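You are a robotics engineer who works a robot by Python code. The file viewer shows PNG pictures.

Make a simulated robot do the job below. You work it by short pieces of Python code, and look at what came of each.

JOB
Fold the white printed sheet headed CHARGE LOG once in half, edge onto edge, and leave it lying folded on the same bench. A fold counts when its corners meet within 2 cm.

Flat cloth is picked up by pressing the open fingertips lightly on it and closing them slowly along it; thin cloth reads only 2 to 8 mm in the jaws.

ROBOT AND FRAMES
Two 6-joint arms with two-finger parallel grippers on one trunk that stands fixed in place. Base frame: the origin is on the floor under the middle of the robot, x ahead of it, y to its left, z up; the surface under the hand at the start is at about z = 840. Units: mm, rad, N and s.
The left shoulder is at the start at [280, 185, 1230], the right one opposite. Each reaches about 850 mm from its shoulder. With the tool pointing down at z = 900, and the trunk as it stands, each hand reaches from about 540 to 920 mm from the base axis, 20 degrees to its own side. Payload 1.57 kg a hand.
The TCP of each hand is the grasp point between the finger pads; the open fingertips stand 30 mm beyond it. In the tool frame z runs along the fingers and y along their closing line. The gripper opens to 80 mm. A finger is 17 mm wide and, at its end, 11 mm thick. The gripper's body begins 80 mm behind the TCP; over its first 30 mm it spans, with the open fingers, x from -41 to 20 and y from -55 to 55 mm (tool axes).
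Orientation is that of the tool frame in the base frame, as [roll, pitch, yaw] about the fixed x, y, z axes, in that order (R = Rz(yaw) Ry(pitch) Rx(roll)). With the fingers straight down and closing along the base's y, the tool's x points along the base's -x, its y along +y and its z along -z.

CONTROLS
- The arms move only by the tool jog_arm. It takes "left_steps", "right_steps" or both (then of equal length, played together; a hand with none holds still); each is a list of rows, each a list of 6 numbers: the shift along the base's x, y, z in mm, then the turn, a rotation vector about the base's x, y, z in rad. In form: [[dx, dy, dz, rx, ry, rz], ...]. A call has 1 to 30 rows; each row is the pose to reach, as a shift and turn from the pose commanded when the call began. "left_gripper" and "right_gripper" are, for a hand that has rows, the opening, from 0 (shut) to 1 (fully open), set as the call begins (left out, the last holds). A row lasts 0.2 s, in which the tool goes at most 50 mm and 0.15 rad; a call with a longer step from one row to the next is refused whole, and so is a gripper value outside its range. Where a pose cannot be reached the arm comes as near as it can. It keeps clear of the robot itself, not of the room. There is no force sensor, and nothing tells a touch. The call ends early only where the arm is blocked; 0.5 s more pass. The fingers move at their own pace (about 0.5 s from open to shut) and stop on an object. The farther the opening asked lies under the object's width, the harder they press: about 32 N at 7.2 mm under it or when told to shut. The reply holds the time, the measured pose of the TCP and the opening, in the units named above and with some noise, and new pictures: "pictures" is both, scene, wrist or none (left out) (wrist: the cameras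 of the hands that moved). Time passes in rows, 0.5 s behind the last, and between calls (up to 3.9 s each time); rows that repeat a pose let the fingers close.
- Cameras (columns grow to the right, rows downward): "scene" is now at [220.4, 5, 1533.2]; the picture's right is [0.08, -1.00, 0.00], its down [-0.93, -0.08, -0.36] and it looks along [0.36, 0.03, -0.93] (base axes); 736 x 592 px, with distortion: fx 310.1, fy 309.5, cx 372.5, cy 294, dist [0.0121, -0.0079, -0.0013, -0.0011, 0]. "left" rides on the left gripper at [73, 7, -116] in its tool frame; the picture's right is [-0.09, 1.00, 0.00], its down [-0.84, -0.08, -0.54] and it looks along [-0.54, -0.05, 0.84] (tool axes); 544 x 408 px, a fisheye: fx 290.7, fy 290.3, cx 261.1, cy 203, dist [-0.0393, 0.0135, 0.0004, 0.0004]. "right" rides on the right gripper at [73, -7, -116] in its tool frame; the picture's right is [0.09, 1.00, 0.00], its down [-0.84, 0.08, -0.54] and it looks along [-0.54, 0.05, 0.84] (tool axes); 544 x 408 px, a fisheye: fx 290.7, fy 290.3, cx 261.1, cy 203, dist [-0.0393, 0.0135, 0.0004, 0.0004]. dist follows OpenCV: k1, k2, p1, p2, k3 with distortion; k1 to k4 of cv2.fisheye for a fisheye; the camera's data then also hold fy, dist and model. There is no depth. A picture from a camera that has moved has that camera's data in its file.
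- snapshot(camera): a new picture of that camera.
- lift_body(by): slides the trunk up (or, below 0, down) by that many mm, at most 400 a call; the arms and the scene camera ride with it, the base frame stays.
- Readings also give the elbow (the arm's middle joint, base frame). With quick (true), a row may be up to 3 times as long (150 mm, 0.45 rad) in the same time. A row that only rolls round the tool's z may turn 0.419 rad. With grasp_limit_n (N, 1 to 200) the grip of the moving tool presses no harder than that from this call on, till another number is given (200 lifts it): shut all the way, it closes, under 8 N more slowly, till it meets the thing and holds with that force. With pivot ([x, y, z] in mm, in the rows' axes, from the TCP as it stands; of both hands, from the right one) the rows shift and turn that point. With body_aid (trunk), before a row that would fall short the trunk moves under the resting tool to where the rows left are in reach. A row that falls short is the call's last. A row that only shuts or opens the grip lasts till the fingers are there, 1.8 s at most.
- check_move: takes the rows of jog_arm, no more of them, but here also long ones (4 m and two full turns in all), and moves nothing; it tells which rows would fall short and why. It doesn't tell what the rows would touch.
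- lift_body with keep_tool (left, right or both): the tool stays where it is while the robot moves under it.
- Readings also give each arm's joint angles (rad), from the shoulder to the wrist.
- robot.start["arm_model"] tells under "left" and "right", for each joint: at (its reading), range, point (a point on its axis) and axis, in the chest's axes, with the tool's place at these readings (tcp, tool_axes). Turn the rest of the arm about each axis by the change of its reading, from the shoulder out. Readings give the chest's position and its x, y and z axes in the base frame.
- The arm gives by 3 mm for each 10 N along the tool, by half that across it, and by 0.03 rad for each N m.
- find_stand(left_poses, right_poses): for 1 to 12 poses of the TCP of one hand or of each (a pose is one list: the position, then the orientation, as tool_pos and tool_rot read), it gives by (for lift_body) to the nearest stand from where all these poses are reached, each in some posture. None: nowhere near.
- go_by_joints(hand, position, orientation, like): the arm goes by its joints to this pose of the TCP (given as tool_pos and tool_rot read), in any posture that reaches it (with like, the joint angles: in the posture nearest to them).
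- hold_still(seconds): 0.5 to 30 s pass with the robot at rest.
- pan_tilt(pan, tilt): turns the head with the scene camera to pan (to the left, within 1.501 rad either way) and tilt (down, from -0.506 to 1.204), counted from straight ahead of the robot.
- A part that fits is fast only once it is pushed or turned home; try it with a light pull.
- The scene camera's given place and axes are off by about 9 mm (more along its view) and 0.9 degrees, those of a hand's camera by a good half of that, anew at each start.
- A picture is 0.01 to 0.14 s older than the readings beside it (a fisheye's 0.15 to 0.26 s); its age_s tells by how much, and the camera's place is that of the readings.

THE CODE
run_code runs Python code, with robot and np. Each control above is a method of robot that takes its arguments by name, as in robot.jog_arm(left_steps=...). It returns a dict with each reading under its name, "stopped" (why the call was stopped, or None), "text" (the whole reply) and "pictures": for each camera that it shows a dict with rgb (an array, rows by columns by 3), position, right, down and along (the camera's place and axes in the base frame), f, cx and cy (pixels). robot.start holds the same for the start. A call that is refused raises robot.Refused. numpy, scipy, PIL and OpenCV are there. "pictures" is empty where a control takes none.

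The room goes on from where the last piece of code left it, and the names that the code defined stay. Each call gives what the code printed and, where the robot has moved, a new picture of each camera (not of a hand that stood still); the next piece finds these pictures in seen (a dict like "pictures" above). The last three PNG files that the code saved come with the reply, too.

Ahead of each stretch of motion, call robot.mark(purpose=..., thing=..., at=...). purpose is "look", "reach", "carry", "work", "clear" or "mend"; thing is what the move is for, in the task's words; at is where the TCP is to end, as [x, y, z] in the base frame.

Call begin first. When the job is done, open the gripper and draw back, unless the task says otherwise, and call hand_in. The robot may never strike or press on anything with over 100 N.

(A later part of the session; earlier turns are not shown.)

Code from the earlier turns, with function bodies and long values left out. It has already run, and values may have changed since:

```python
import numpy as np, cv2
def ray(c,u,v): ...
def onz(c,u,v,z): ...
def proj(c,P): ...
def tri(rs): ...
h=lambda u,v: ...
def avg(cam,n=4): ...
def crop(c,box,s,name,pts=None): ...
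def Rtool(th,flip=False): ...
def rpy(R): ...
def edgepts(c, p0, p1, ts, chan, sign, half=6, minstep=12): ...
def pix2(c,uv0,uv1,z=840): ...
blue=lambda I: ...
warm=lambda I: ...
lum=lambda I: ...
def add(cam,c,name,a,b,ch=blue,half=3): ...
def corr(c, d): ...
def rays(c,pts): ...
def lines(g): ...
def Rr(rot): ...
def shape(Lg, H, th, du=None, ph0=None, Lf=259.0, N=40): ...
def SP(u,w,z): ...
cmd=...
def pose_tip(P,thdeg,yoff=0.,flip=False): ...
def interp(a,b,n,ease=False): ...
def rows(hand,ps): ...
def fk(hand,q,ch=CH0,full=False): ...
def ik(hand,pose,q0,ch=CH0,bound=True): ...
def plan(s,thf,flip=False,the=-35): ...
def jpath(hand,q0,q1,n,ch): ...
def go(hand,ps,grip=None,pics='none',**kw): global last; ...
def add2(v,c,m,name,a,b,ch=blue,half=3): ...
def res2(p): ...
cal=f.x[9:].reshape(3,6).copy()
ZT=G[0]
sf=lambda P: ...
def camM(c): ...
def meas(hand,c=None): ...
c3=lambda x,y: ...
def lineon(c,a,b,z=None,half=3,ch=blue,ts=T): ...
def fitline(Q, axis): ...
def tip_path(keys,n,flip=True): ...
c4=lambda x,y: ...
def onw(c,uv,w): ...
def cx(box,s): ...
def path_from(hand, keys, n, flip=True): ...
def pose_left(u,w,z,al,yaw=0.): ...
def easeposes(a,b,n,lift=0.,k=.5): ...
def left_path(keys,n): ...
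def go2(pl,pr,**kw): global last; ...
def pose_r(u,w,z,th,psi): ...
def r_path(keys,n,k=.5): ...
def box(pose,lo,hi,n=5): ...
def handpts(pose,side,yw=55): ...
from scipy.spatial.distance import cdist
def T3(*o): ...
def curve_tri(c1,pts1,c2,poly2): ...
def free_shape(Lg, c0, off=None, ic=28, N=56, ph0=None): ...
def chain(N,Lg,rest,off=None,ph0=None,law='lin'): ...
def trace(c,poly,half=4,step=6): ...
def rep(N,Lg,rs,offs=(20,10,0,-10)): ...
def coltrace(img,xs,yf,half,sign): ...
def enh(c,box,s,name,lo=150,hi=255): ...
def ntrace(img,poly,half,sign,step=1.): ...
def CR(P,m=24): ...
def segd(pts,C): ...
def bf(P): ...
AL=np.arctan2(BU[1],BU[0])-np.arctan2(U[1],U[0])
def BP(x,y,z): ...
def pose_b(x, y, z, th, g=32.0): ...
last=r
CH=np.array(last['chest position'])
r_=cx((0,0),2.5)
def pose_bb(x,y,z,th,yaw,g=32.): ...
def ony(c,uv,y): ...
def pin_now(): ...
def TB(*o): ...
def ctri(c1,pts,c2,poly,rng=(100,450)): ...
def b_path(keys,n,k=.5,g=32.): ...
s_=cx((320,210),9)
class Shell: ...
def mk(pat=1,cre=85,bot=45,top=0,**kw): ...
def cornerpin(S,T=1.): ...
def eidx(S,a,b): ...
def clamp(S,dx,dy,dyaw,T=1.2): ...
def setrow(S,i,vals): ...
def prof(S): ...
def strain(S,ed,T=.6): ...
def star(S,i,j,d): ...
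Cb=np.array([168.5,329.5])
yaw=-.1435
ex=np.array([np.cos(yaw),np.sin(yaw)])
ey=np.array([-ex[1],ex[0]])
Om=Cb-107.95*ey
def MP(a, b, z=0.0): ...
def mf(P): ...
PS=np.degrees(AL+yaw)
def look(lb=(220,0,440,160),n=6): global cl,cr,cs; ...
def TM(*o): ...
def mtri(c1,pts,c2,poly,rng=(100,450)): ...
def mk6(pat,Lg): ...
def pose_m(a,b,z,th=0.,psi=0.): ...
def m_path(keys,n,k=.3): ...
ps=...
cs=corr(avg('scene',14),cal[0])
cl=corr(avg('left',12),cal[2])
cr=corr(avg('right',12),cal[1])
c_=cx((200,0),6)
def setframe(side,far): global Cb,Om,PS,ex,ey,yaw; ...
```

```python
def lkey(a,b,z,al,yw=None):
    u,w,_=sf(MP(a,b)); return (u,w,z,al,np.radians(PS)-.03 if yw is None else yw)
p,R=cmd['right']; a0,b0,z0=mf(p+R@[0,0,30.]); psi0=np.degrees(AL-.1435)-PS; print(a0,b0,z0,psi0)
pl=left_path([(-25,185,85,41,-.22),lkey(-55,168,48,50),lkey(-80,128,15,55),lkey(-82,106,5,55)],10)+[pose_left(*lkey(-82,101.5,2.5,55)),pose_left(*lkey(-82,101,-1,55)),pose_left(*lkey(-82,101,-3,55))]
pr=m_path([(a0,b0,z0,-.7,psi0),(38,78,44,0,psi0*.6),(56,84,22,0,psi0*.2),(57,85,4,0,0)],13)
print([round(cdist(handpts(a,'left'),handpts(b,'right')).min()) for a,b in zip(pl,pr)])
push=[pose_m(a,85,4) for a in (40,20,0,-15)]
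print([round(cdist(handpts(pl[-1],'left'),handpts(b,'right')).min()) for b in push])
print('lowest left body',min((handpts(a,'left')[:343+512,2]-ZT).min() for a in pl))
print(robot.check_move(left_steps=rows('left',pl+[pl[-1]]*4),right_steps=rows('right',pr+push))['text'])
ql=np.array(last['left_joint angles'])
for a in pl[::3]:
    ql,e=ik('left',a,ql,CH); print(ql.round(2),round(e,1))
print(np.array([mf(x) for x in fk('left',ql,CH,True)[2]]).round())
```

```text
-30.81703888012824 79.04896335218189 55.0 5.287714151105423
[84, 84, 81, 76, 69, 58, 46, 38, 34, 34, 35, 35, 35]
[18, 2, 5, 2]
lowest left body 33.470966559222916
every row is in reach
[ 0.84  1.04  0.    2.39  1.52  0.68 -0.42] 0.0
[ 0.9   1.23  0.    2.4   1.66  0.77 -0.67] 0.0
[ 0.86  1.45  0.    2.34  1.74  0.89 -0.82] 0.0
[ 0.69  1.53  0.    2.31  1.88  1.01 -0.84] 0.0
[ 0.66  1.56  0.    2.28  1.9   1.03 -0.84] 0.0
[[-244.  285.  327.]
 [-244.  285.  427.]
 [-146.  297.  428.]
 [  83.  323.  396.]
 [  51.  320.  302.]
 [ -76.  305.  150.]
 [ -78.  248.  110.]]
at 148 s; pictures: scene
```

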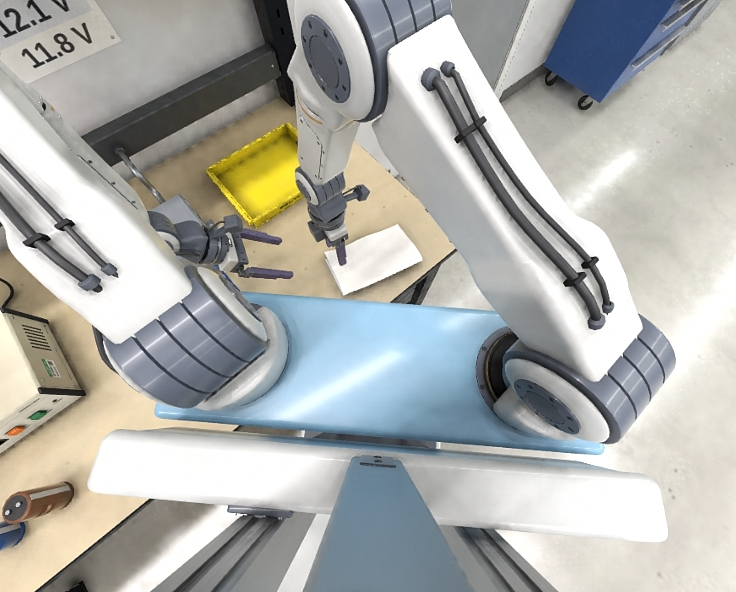

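```python
def hp(pose,side,g):
    P=handpts(pose,side); return np.vstack([P[:-343],box(pose,(-9,-g/2-13,-80),(9,g/2+13,30),7)])
print([round(cdist(hp(pl[-1],'left',10),hp(b,'right',48)).min()) for b in push])
robot.mark(purpose='reach',thing='lower half and head edge of the CHARGE LOG sheet',at=[float(x) for x in pr[-1][0]])
go2(pl,pr,left_gripper=0.1)
def look2(lb=(110,20,430,260),s=4,n=6):
    global cr,cl,cs
    robot.snapshot(camera='right')
    cr=corr(avg('right',n),cal[1]); cl=corr(avg('left',n),cal[2]); cs=corr(avg('scene',n),cal[0])
    crop(cr,(0,0,544,408),2.5,'r.png'); crop(cl,lb,s,'l.png'); enh(cs,(320,210,460,310),9,'s.png',100,255)
    print('tip R',mf(np.array(last['right_tool_pos'])+Rr(last['right_tool_rot'])@[0,0,30.]).round(1),'tip L',mf(np.array(last['left_tool_pos'])+Rr(last['left_tool_rot'])@[-8.5,0,30.]).round(1))
look2()
```

```text
[55, 42, 27, 12]
left None err [-1.1   0.65  2.44] open 8.5
right None err [ 0.7   0.62 -1.49] open 48.0
tip R [57.8 85.2  2.5] tip L [-82.6 102.   -0.4]
at 151 s; pictures: scene, right, left, r.png, l.png, s.png
```

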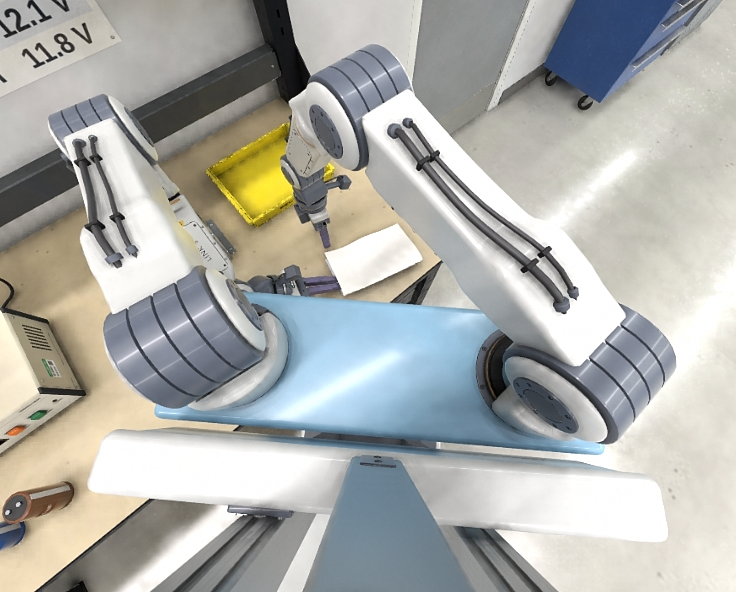

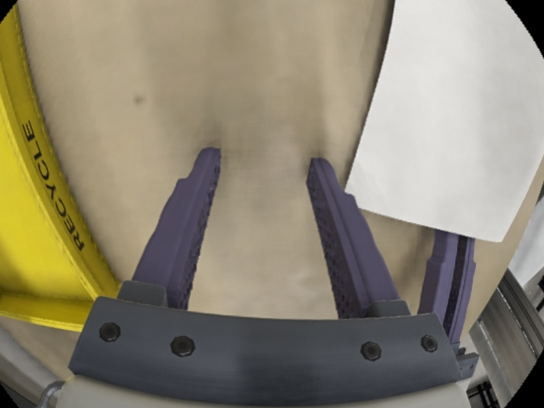

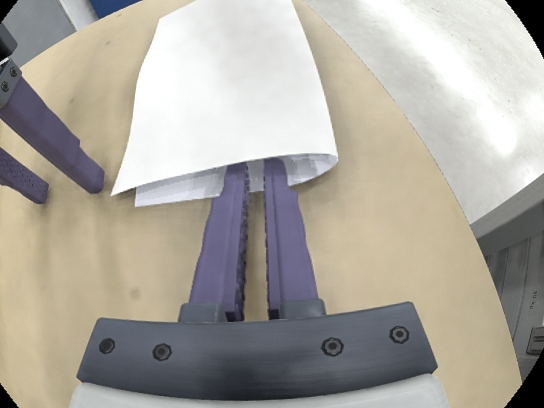

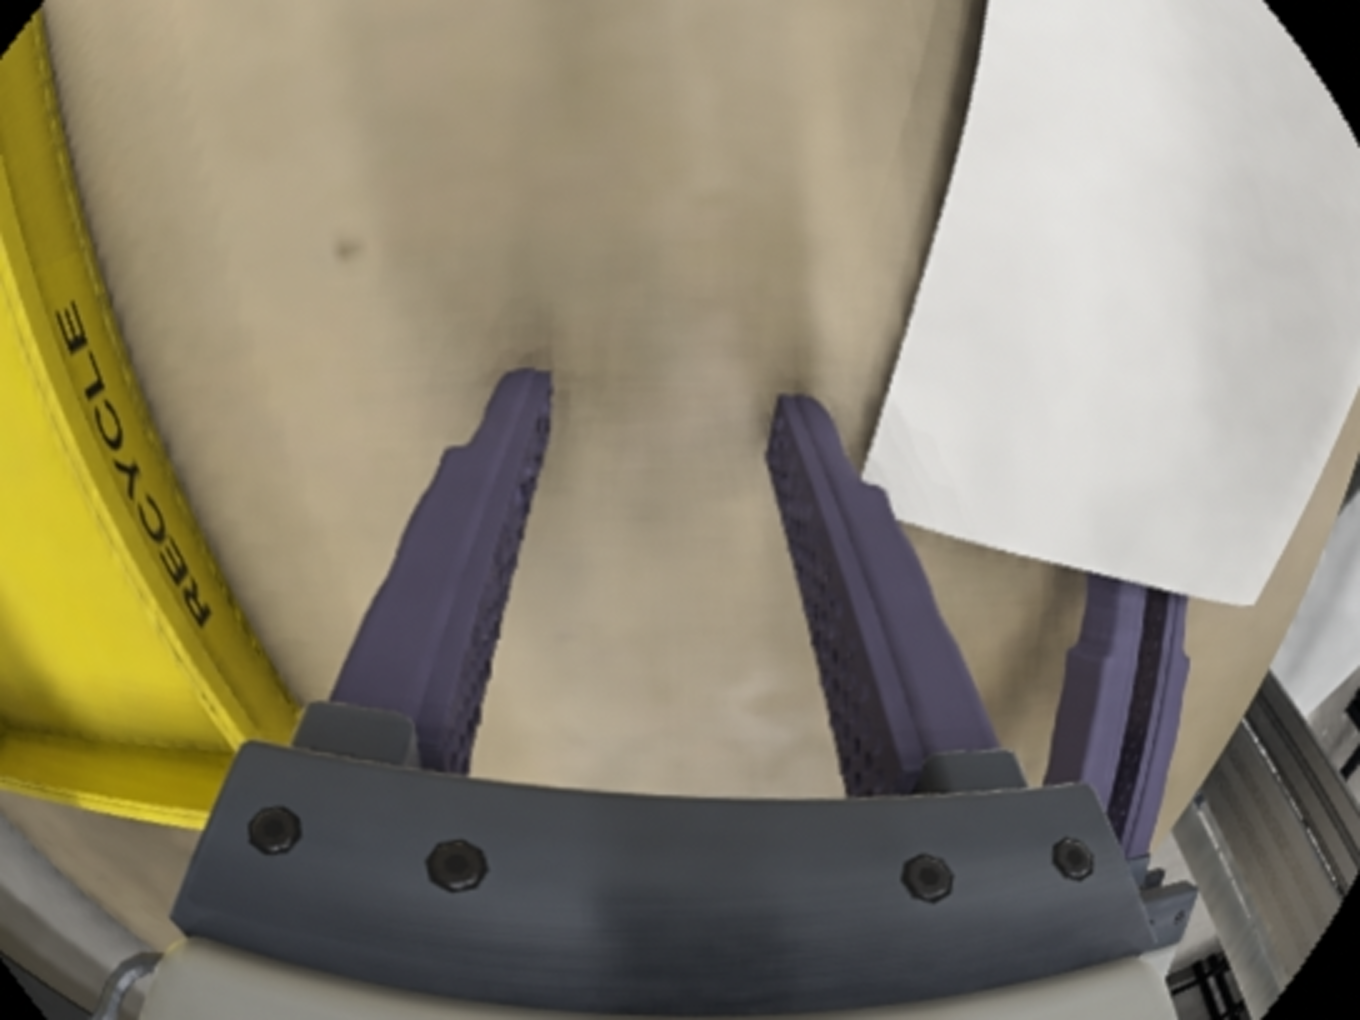

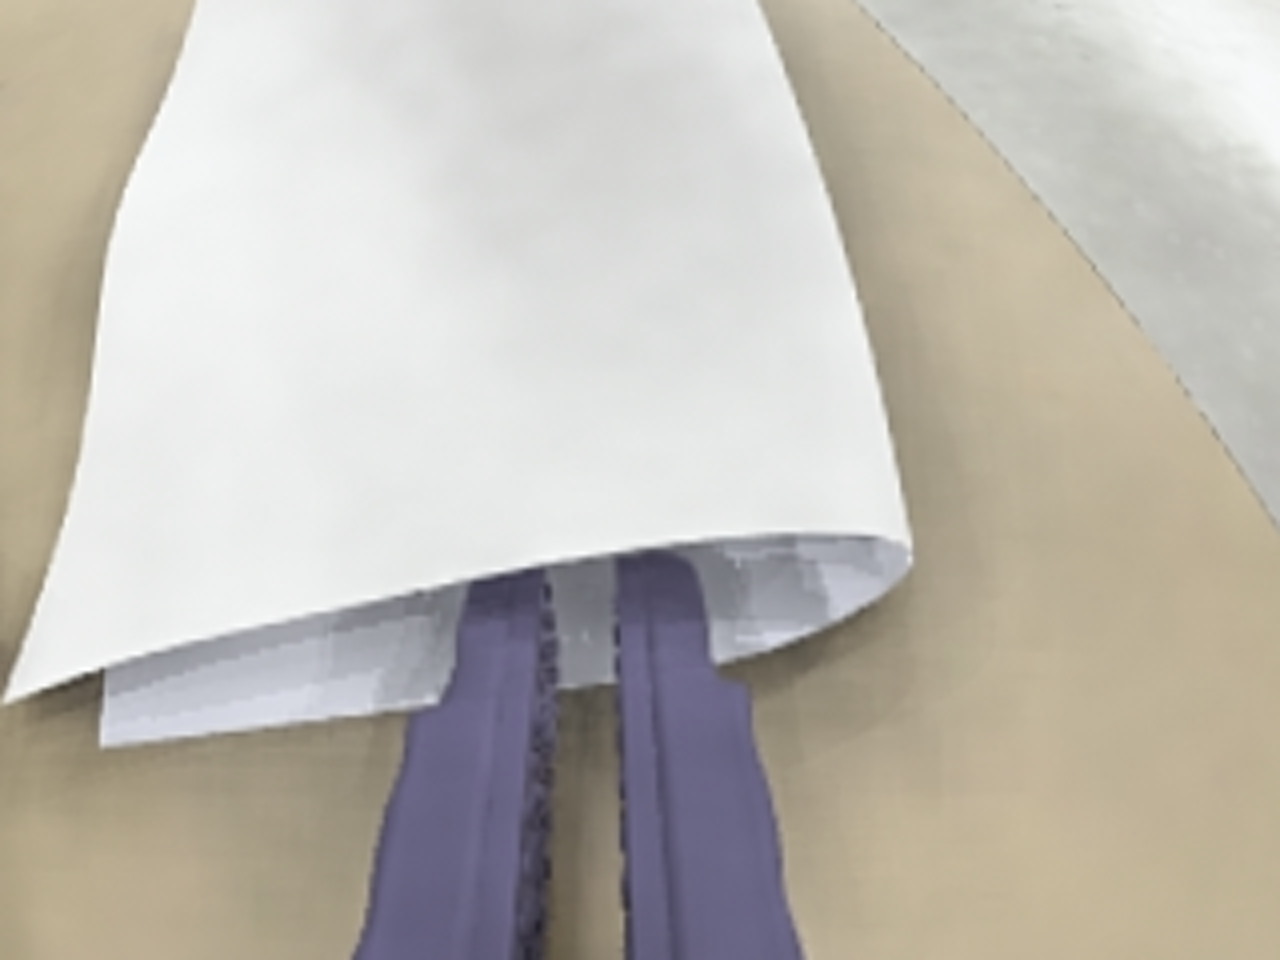

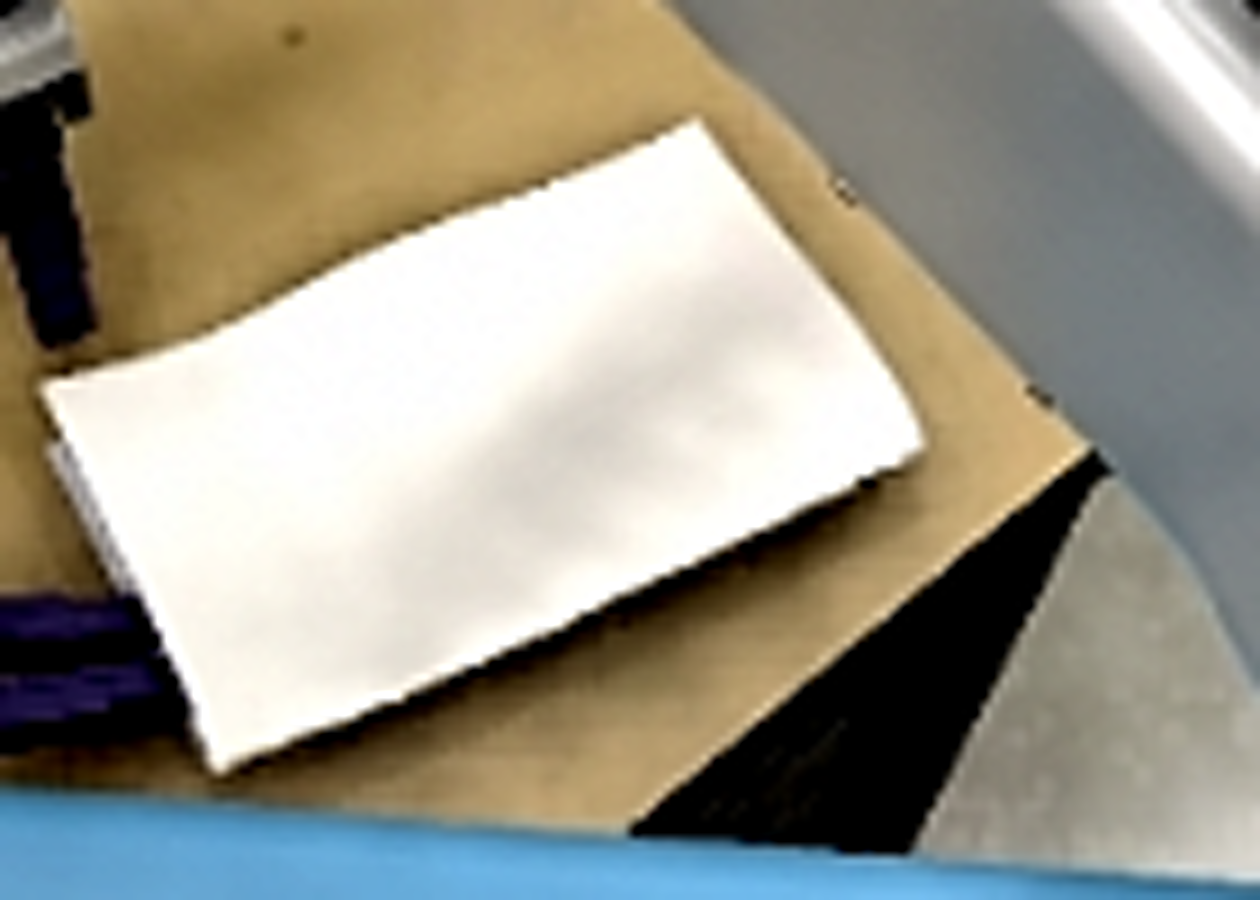

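```python
import inspect
print(cmd)
look2()
```

```text
{'right': (array([640.9 , 169.88, 874.89]), array([[ 0.52, -0.85,  0.  ],
       [-0.85, -0.52,  0.  ],
       [ 0.  ,  0.  , -1.  ]])), 'left': (array([504.1 , 128.45, 862.06]), array([[ 0.28, -0.87,  0.4 ],
       [-0.5 , -0.49, -0.71],
       [ 0.82,  0.  , -0.57]]))}
tip R [57.8 85.2  2.5] tip L [-82.6 102.   -0.4]
at 151 s; pictures: r.png, l.png, s.png
```

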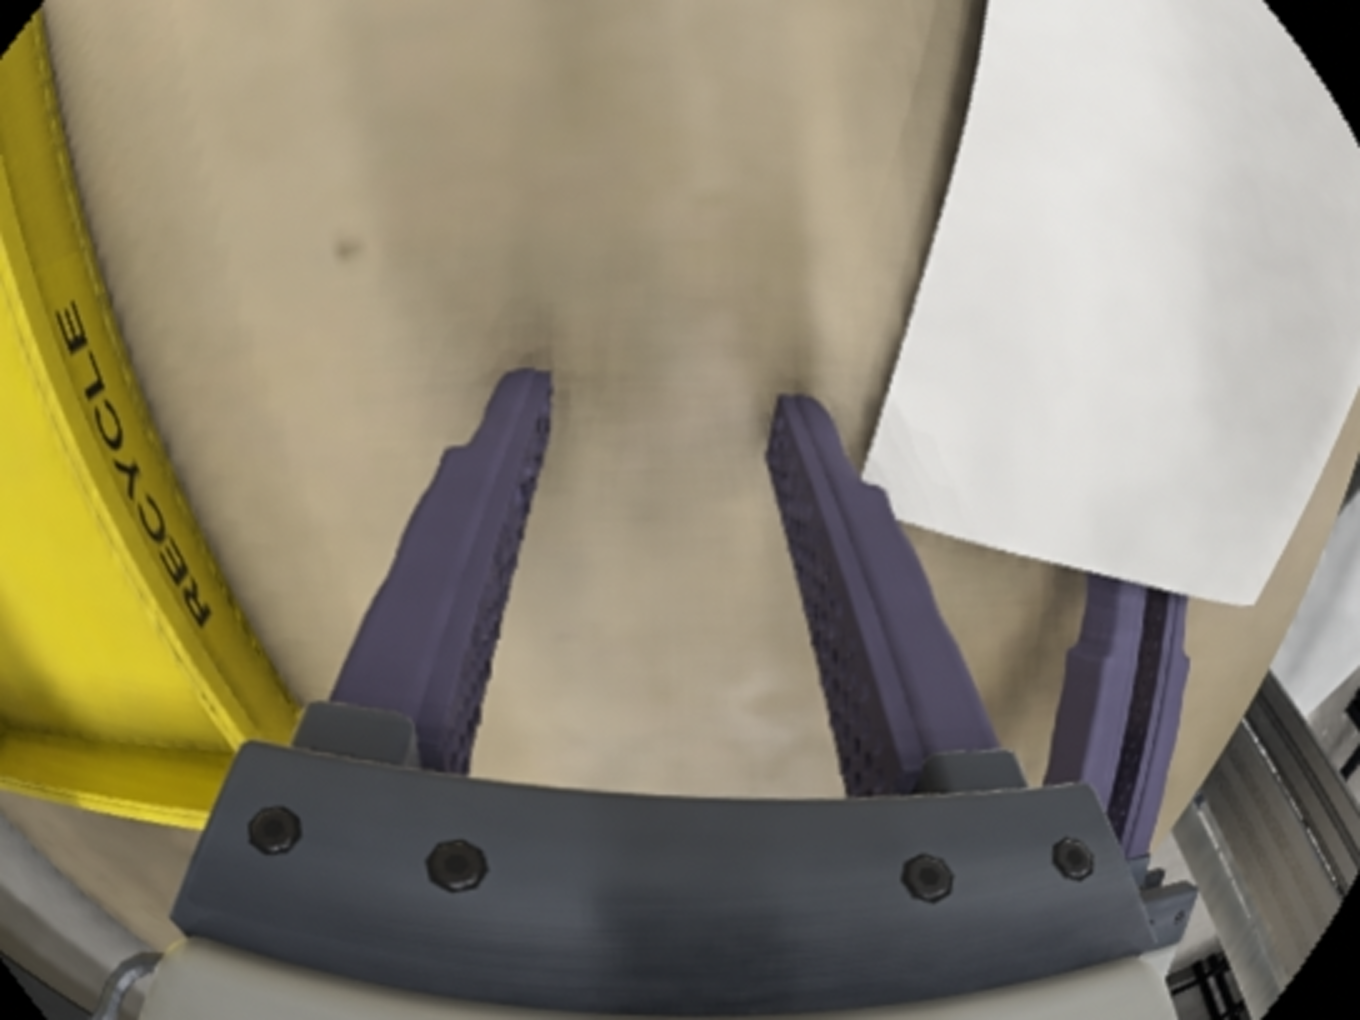

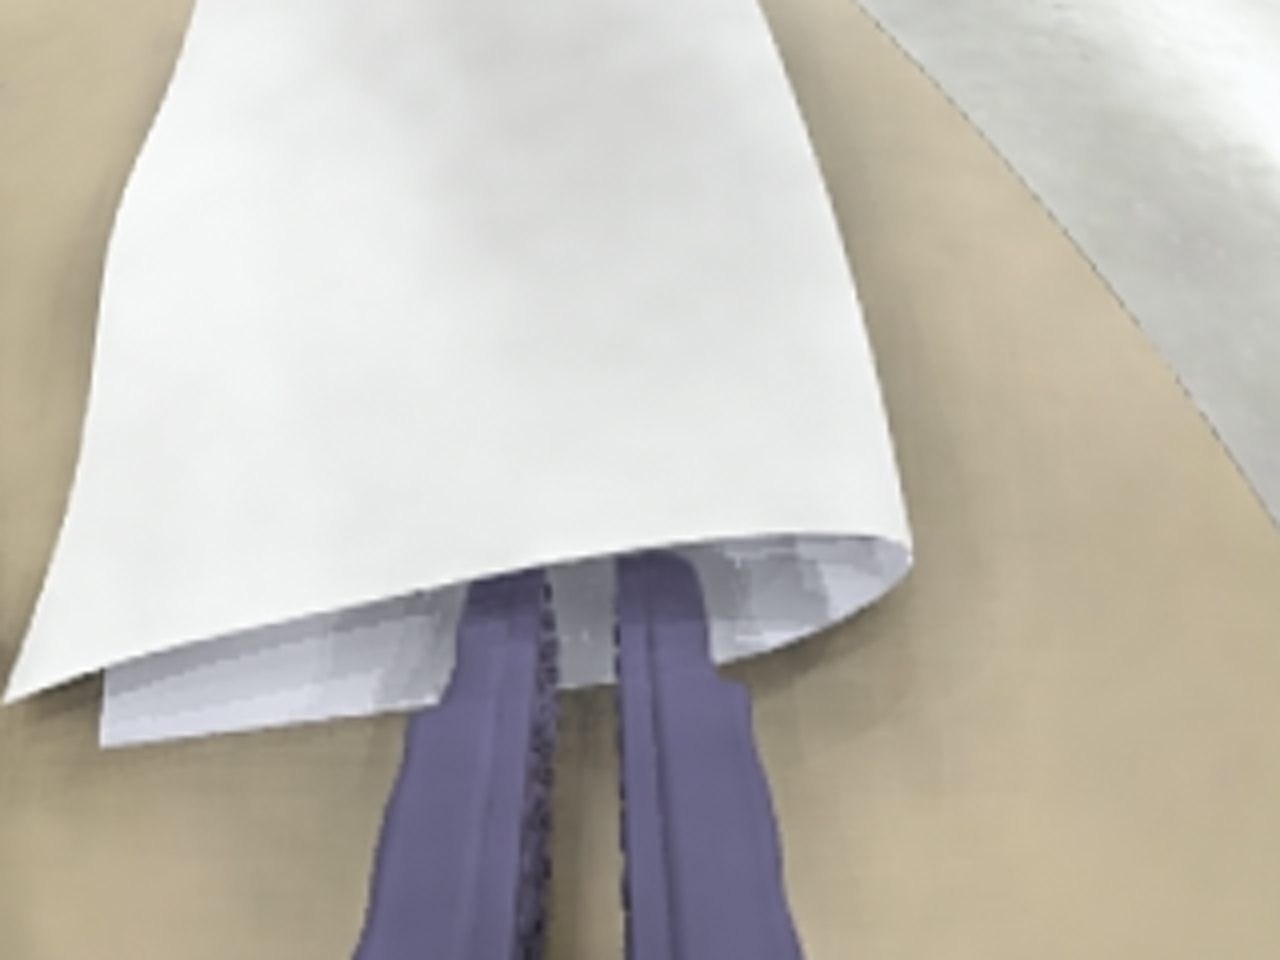

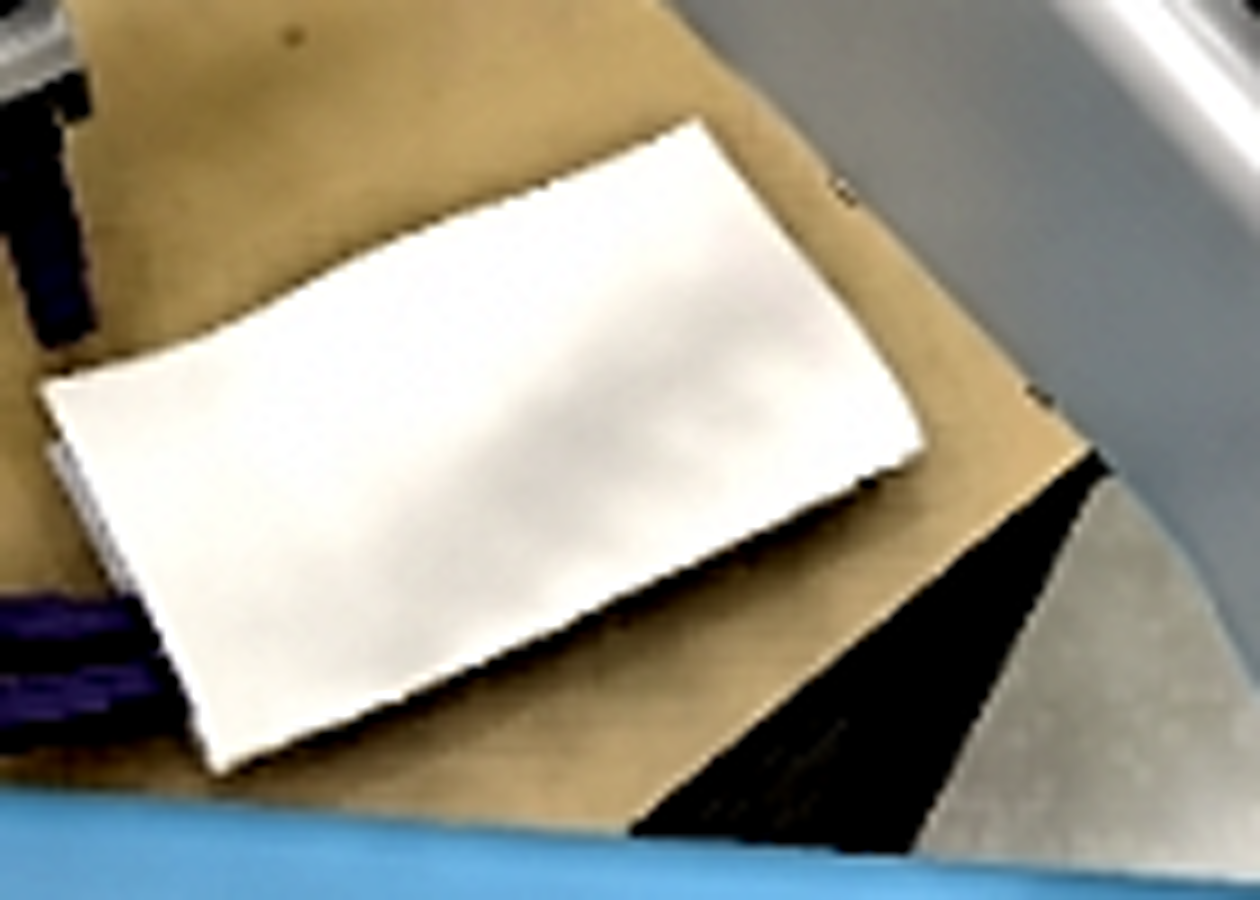

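```python
ps=m_path([(57,85,4,0,0),(45,85,4.6,0,0),(18,85,4.8,0,0)],10)
print(robot.check_move(right_steps=rows('right',ps))['text'][:300])
robot.mark(purpose='work',thing='CHARGE LOG sheet',at=[float(x) for x in pose_m(-3,85,4.8)[0]])
go('right',ps)
look2()
```

```text
every row is in reach
stopped None t 153.3 pos [607.6 149.4 875.3] err [ 0.02 -0.21 -0.39] roterr [-0.31  0.51  2.38] open 47.9 q [-0.8   1.2   0.    1.52  0.    0.41 -1.33]
tip R [17.9 84.8  4.4] tip L [-82.7 102.   -0.4]
at 153 s; pictures: scene, right, r.png, l.png, s.png
```

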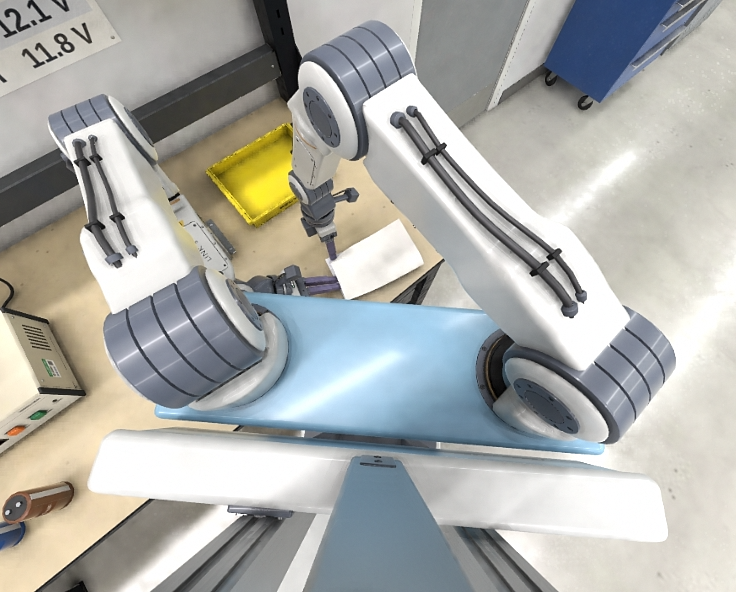

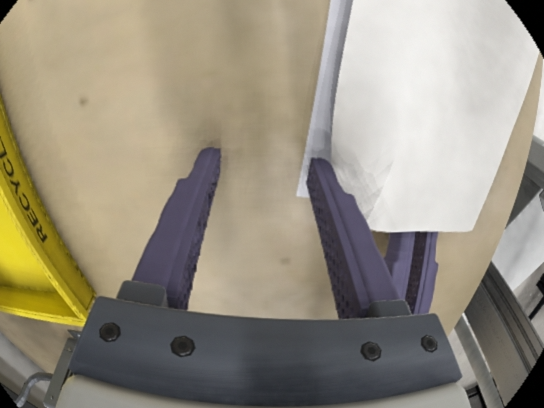

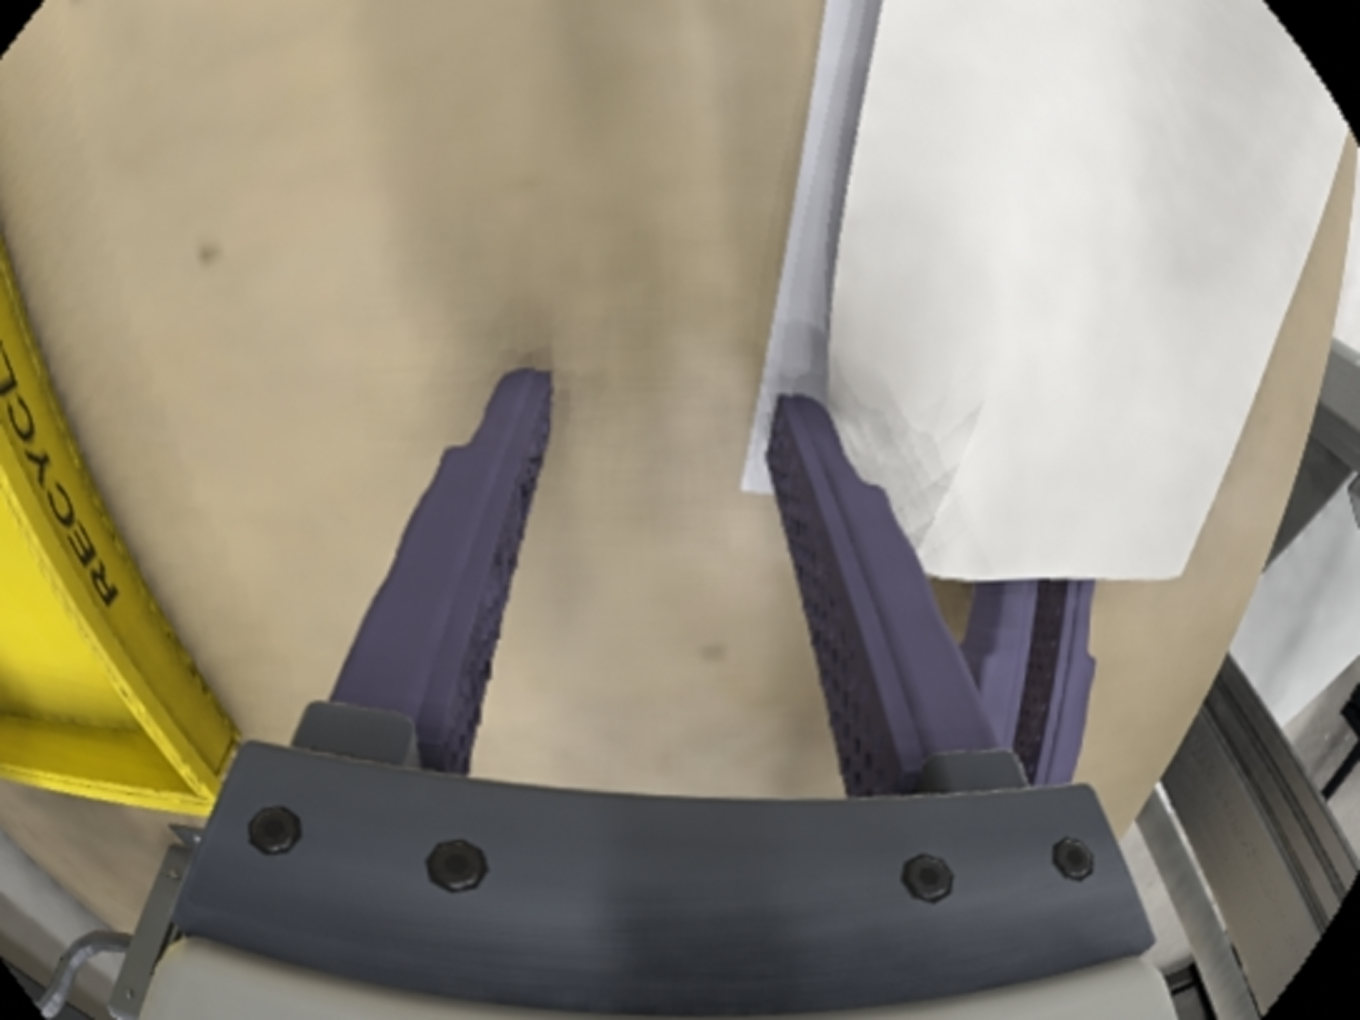

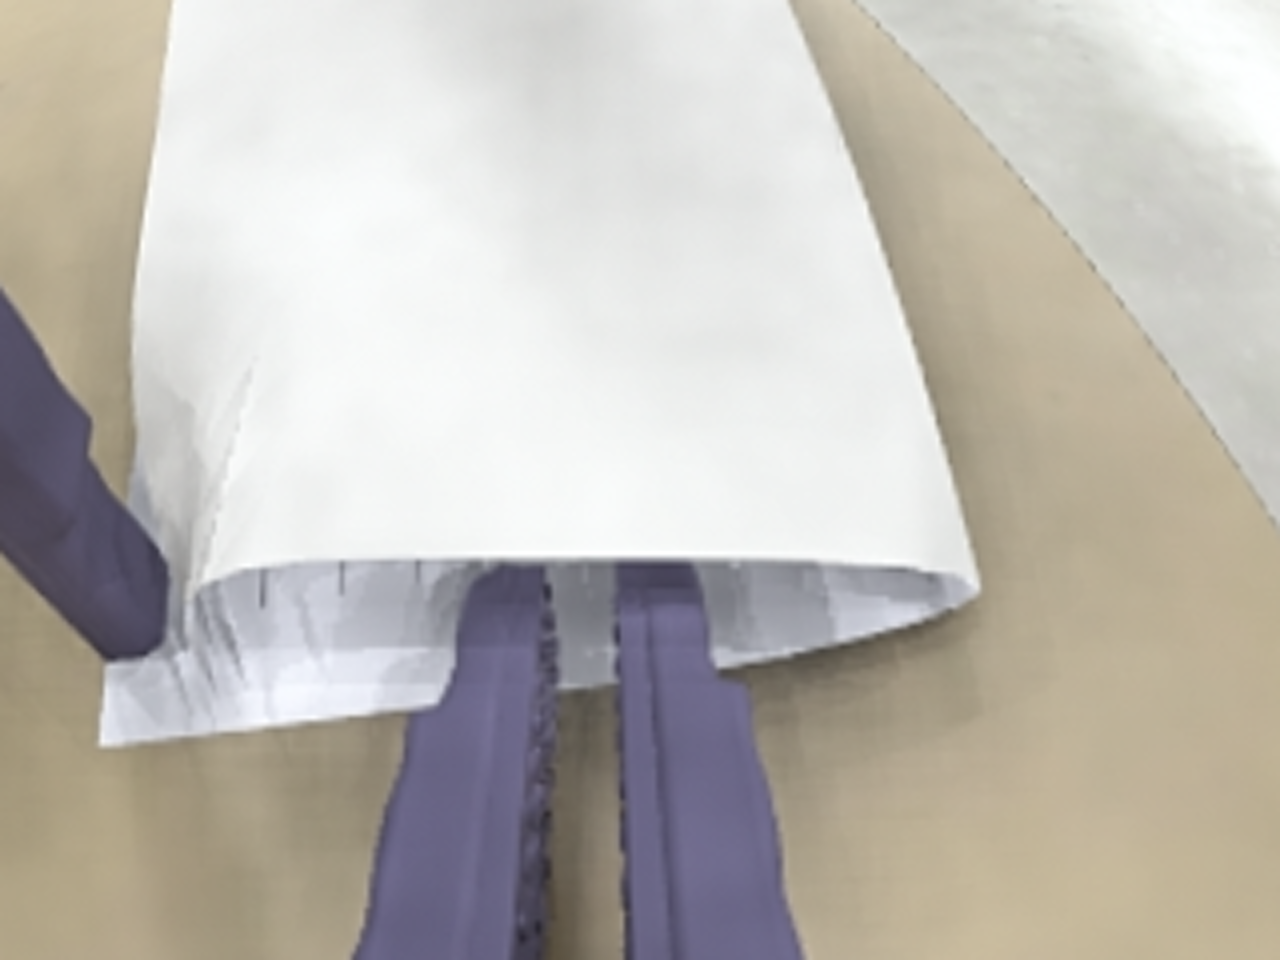

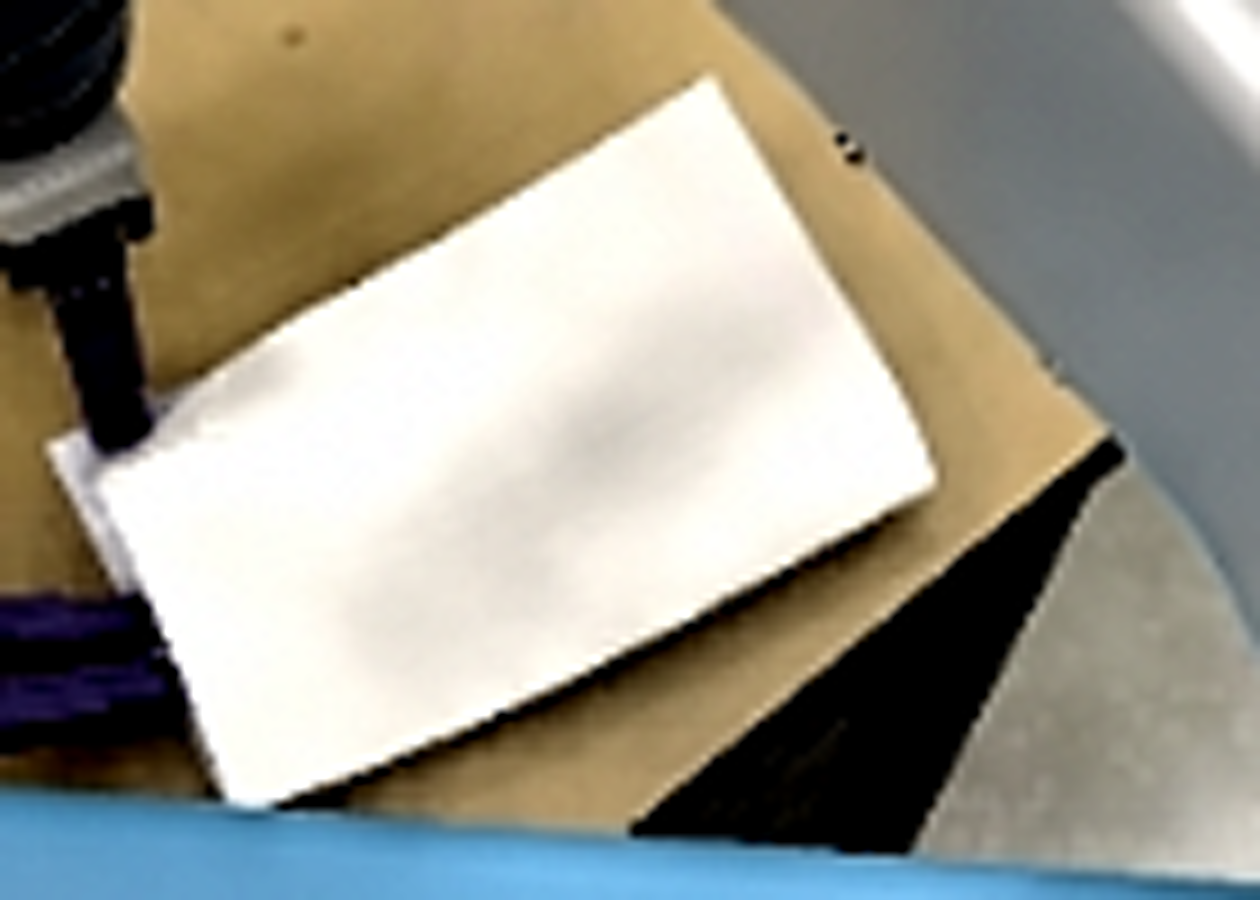

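```python
crop(cl,(120,120,240,220),10,'a.png'); crop(cr,(280,100,420,250),8,'b.png')
```

```text
at 153 s; pictures: a.png, b.png
```

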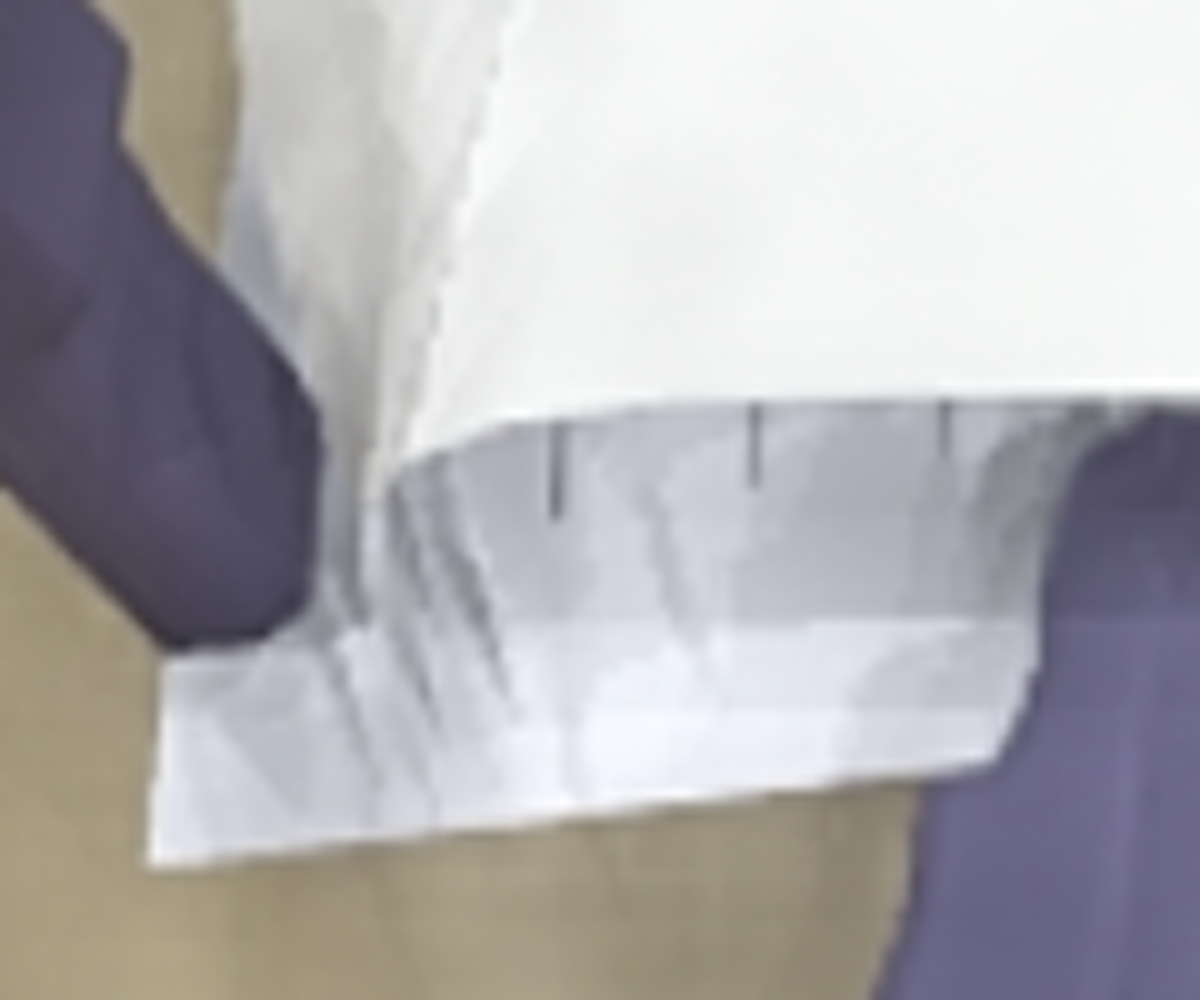

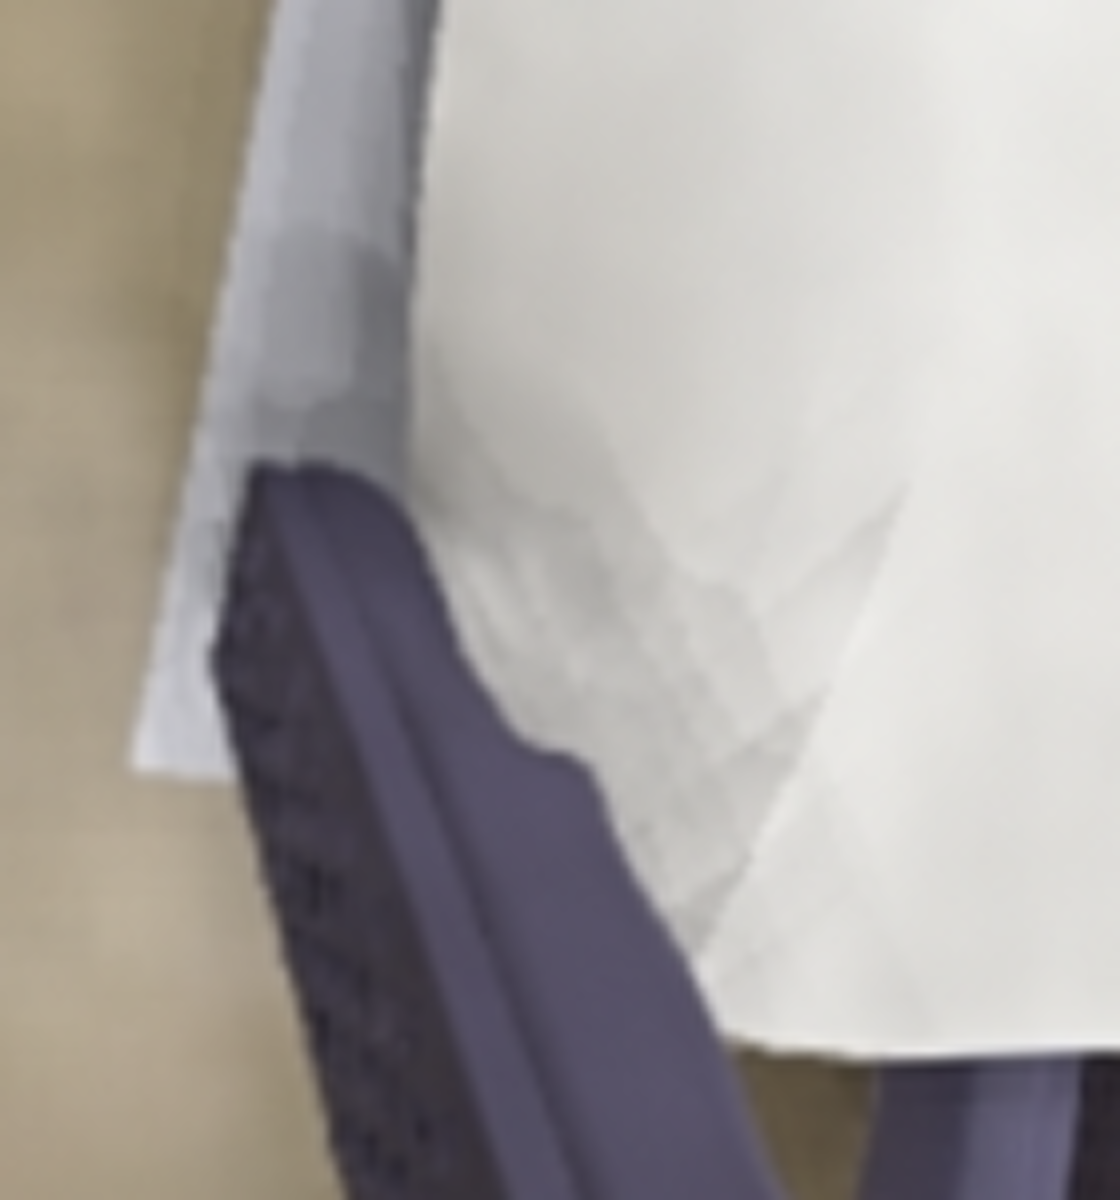

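```python
a_=cx((120,120),10); b_=cx((280,100),8); c_=cx((110,20),4)
for z in (1,3,6,10): print(z, mf(onz(cl,*a_(365,625),ZT+z)).round(1))
print('C',mf(onz(cl,*a_(148,865),ZT+1)).round(1), mf(onz(cr,*b_(132,770),ZT+1)).round(1), TM((cl,a_(148,865)),(cr,b_(132,770))))
poly=[r_(x,y) for x,y in [(880,560),(925,572),(970,579),(1040,580),(1110,578),(1182,577)]]
pts=[a_(400,465),a_(500,425),a_(650,405),a_(900,401),c_(600,560),c_(750,559),c_(870,562),c_(940,569),c_(978,585)]
print(mtri(cl,pts,cr,poly))
print('crease end',TM((cl,c_(978,587)),(cr,r_(1182,577))))
s_=cx((320,210),9)
print('scene',[mf(onz(cs,*s_(*p),ZT+z)).round(1) for p,z in [((47,443),1),((97,482),35),((710,74),5),((937,480),25)]])
print(TM((cl,a_(385,480)),(cs,s_(97,482))))
```

```text
1 [-18.8  92.    1. ]
3 [-19.8  93.1   3. ]
6 [-21.2  94.8   6. ]
10 [-23.1  97.1  10. ]
C [ -4.2 106.6   1. ] [ -2.5 104.6   1. ] (array([ -3. , 105.7,  -1. ]), [0.1, 0.1])
[[-35.1, 100.9, 32.5], [-41.4, 100.7, 34.3], [-49.6, 101.2, 34.6], [-62.0, 102.0, 32.9], [-86.1, 103.6, 29.2], [-104.5, 104.4, 26.6], [-120.0, 105.3, 24.2], [-129.5, 106.3, 22.4], [-134.8, 107.9, 20.0]]
crease end (array([-135.2,  107.8,   20. ]), [0.5, 0.5])
scene [array([ -3.3, 104.1,   1. ]), array([-37.9,  99.6,  35. ]), array([  17.6, -123.7,    5. ]), array([-137.3, -108.7,   25. ])]
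(array([-33.1,  98.8,  27.5]), [1.0, 1.0])
at 153 s; pictures: none, as the robot has not moved
```

```python
ps=[pose_m(a,85,4.8) for a in (16,13.5,11,9)]
print(robot.check_move(right_steps=rows('right',ps))['text'][:300])
go('right',ps)
look2(); crop(cl,(120,120,240,220),10,'r.png')
```

```text
every row is in reach
stopped None t 154.6 pos [599.7 145.1 873.8] err [-0.19  0.16 -1.89] roterr [-0.31  0.51  2.38] open 47.9 q [-0.8   1.19  0.    1.57  0.    0.38 -1.32]
tip R [ 8.9 85.2  2.9] tip L [-82.6 101.9  -0.4]
at 155 s; pictures: scene, right, l.png, s.png, r.png
```

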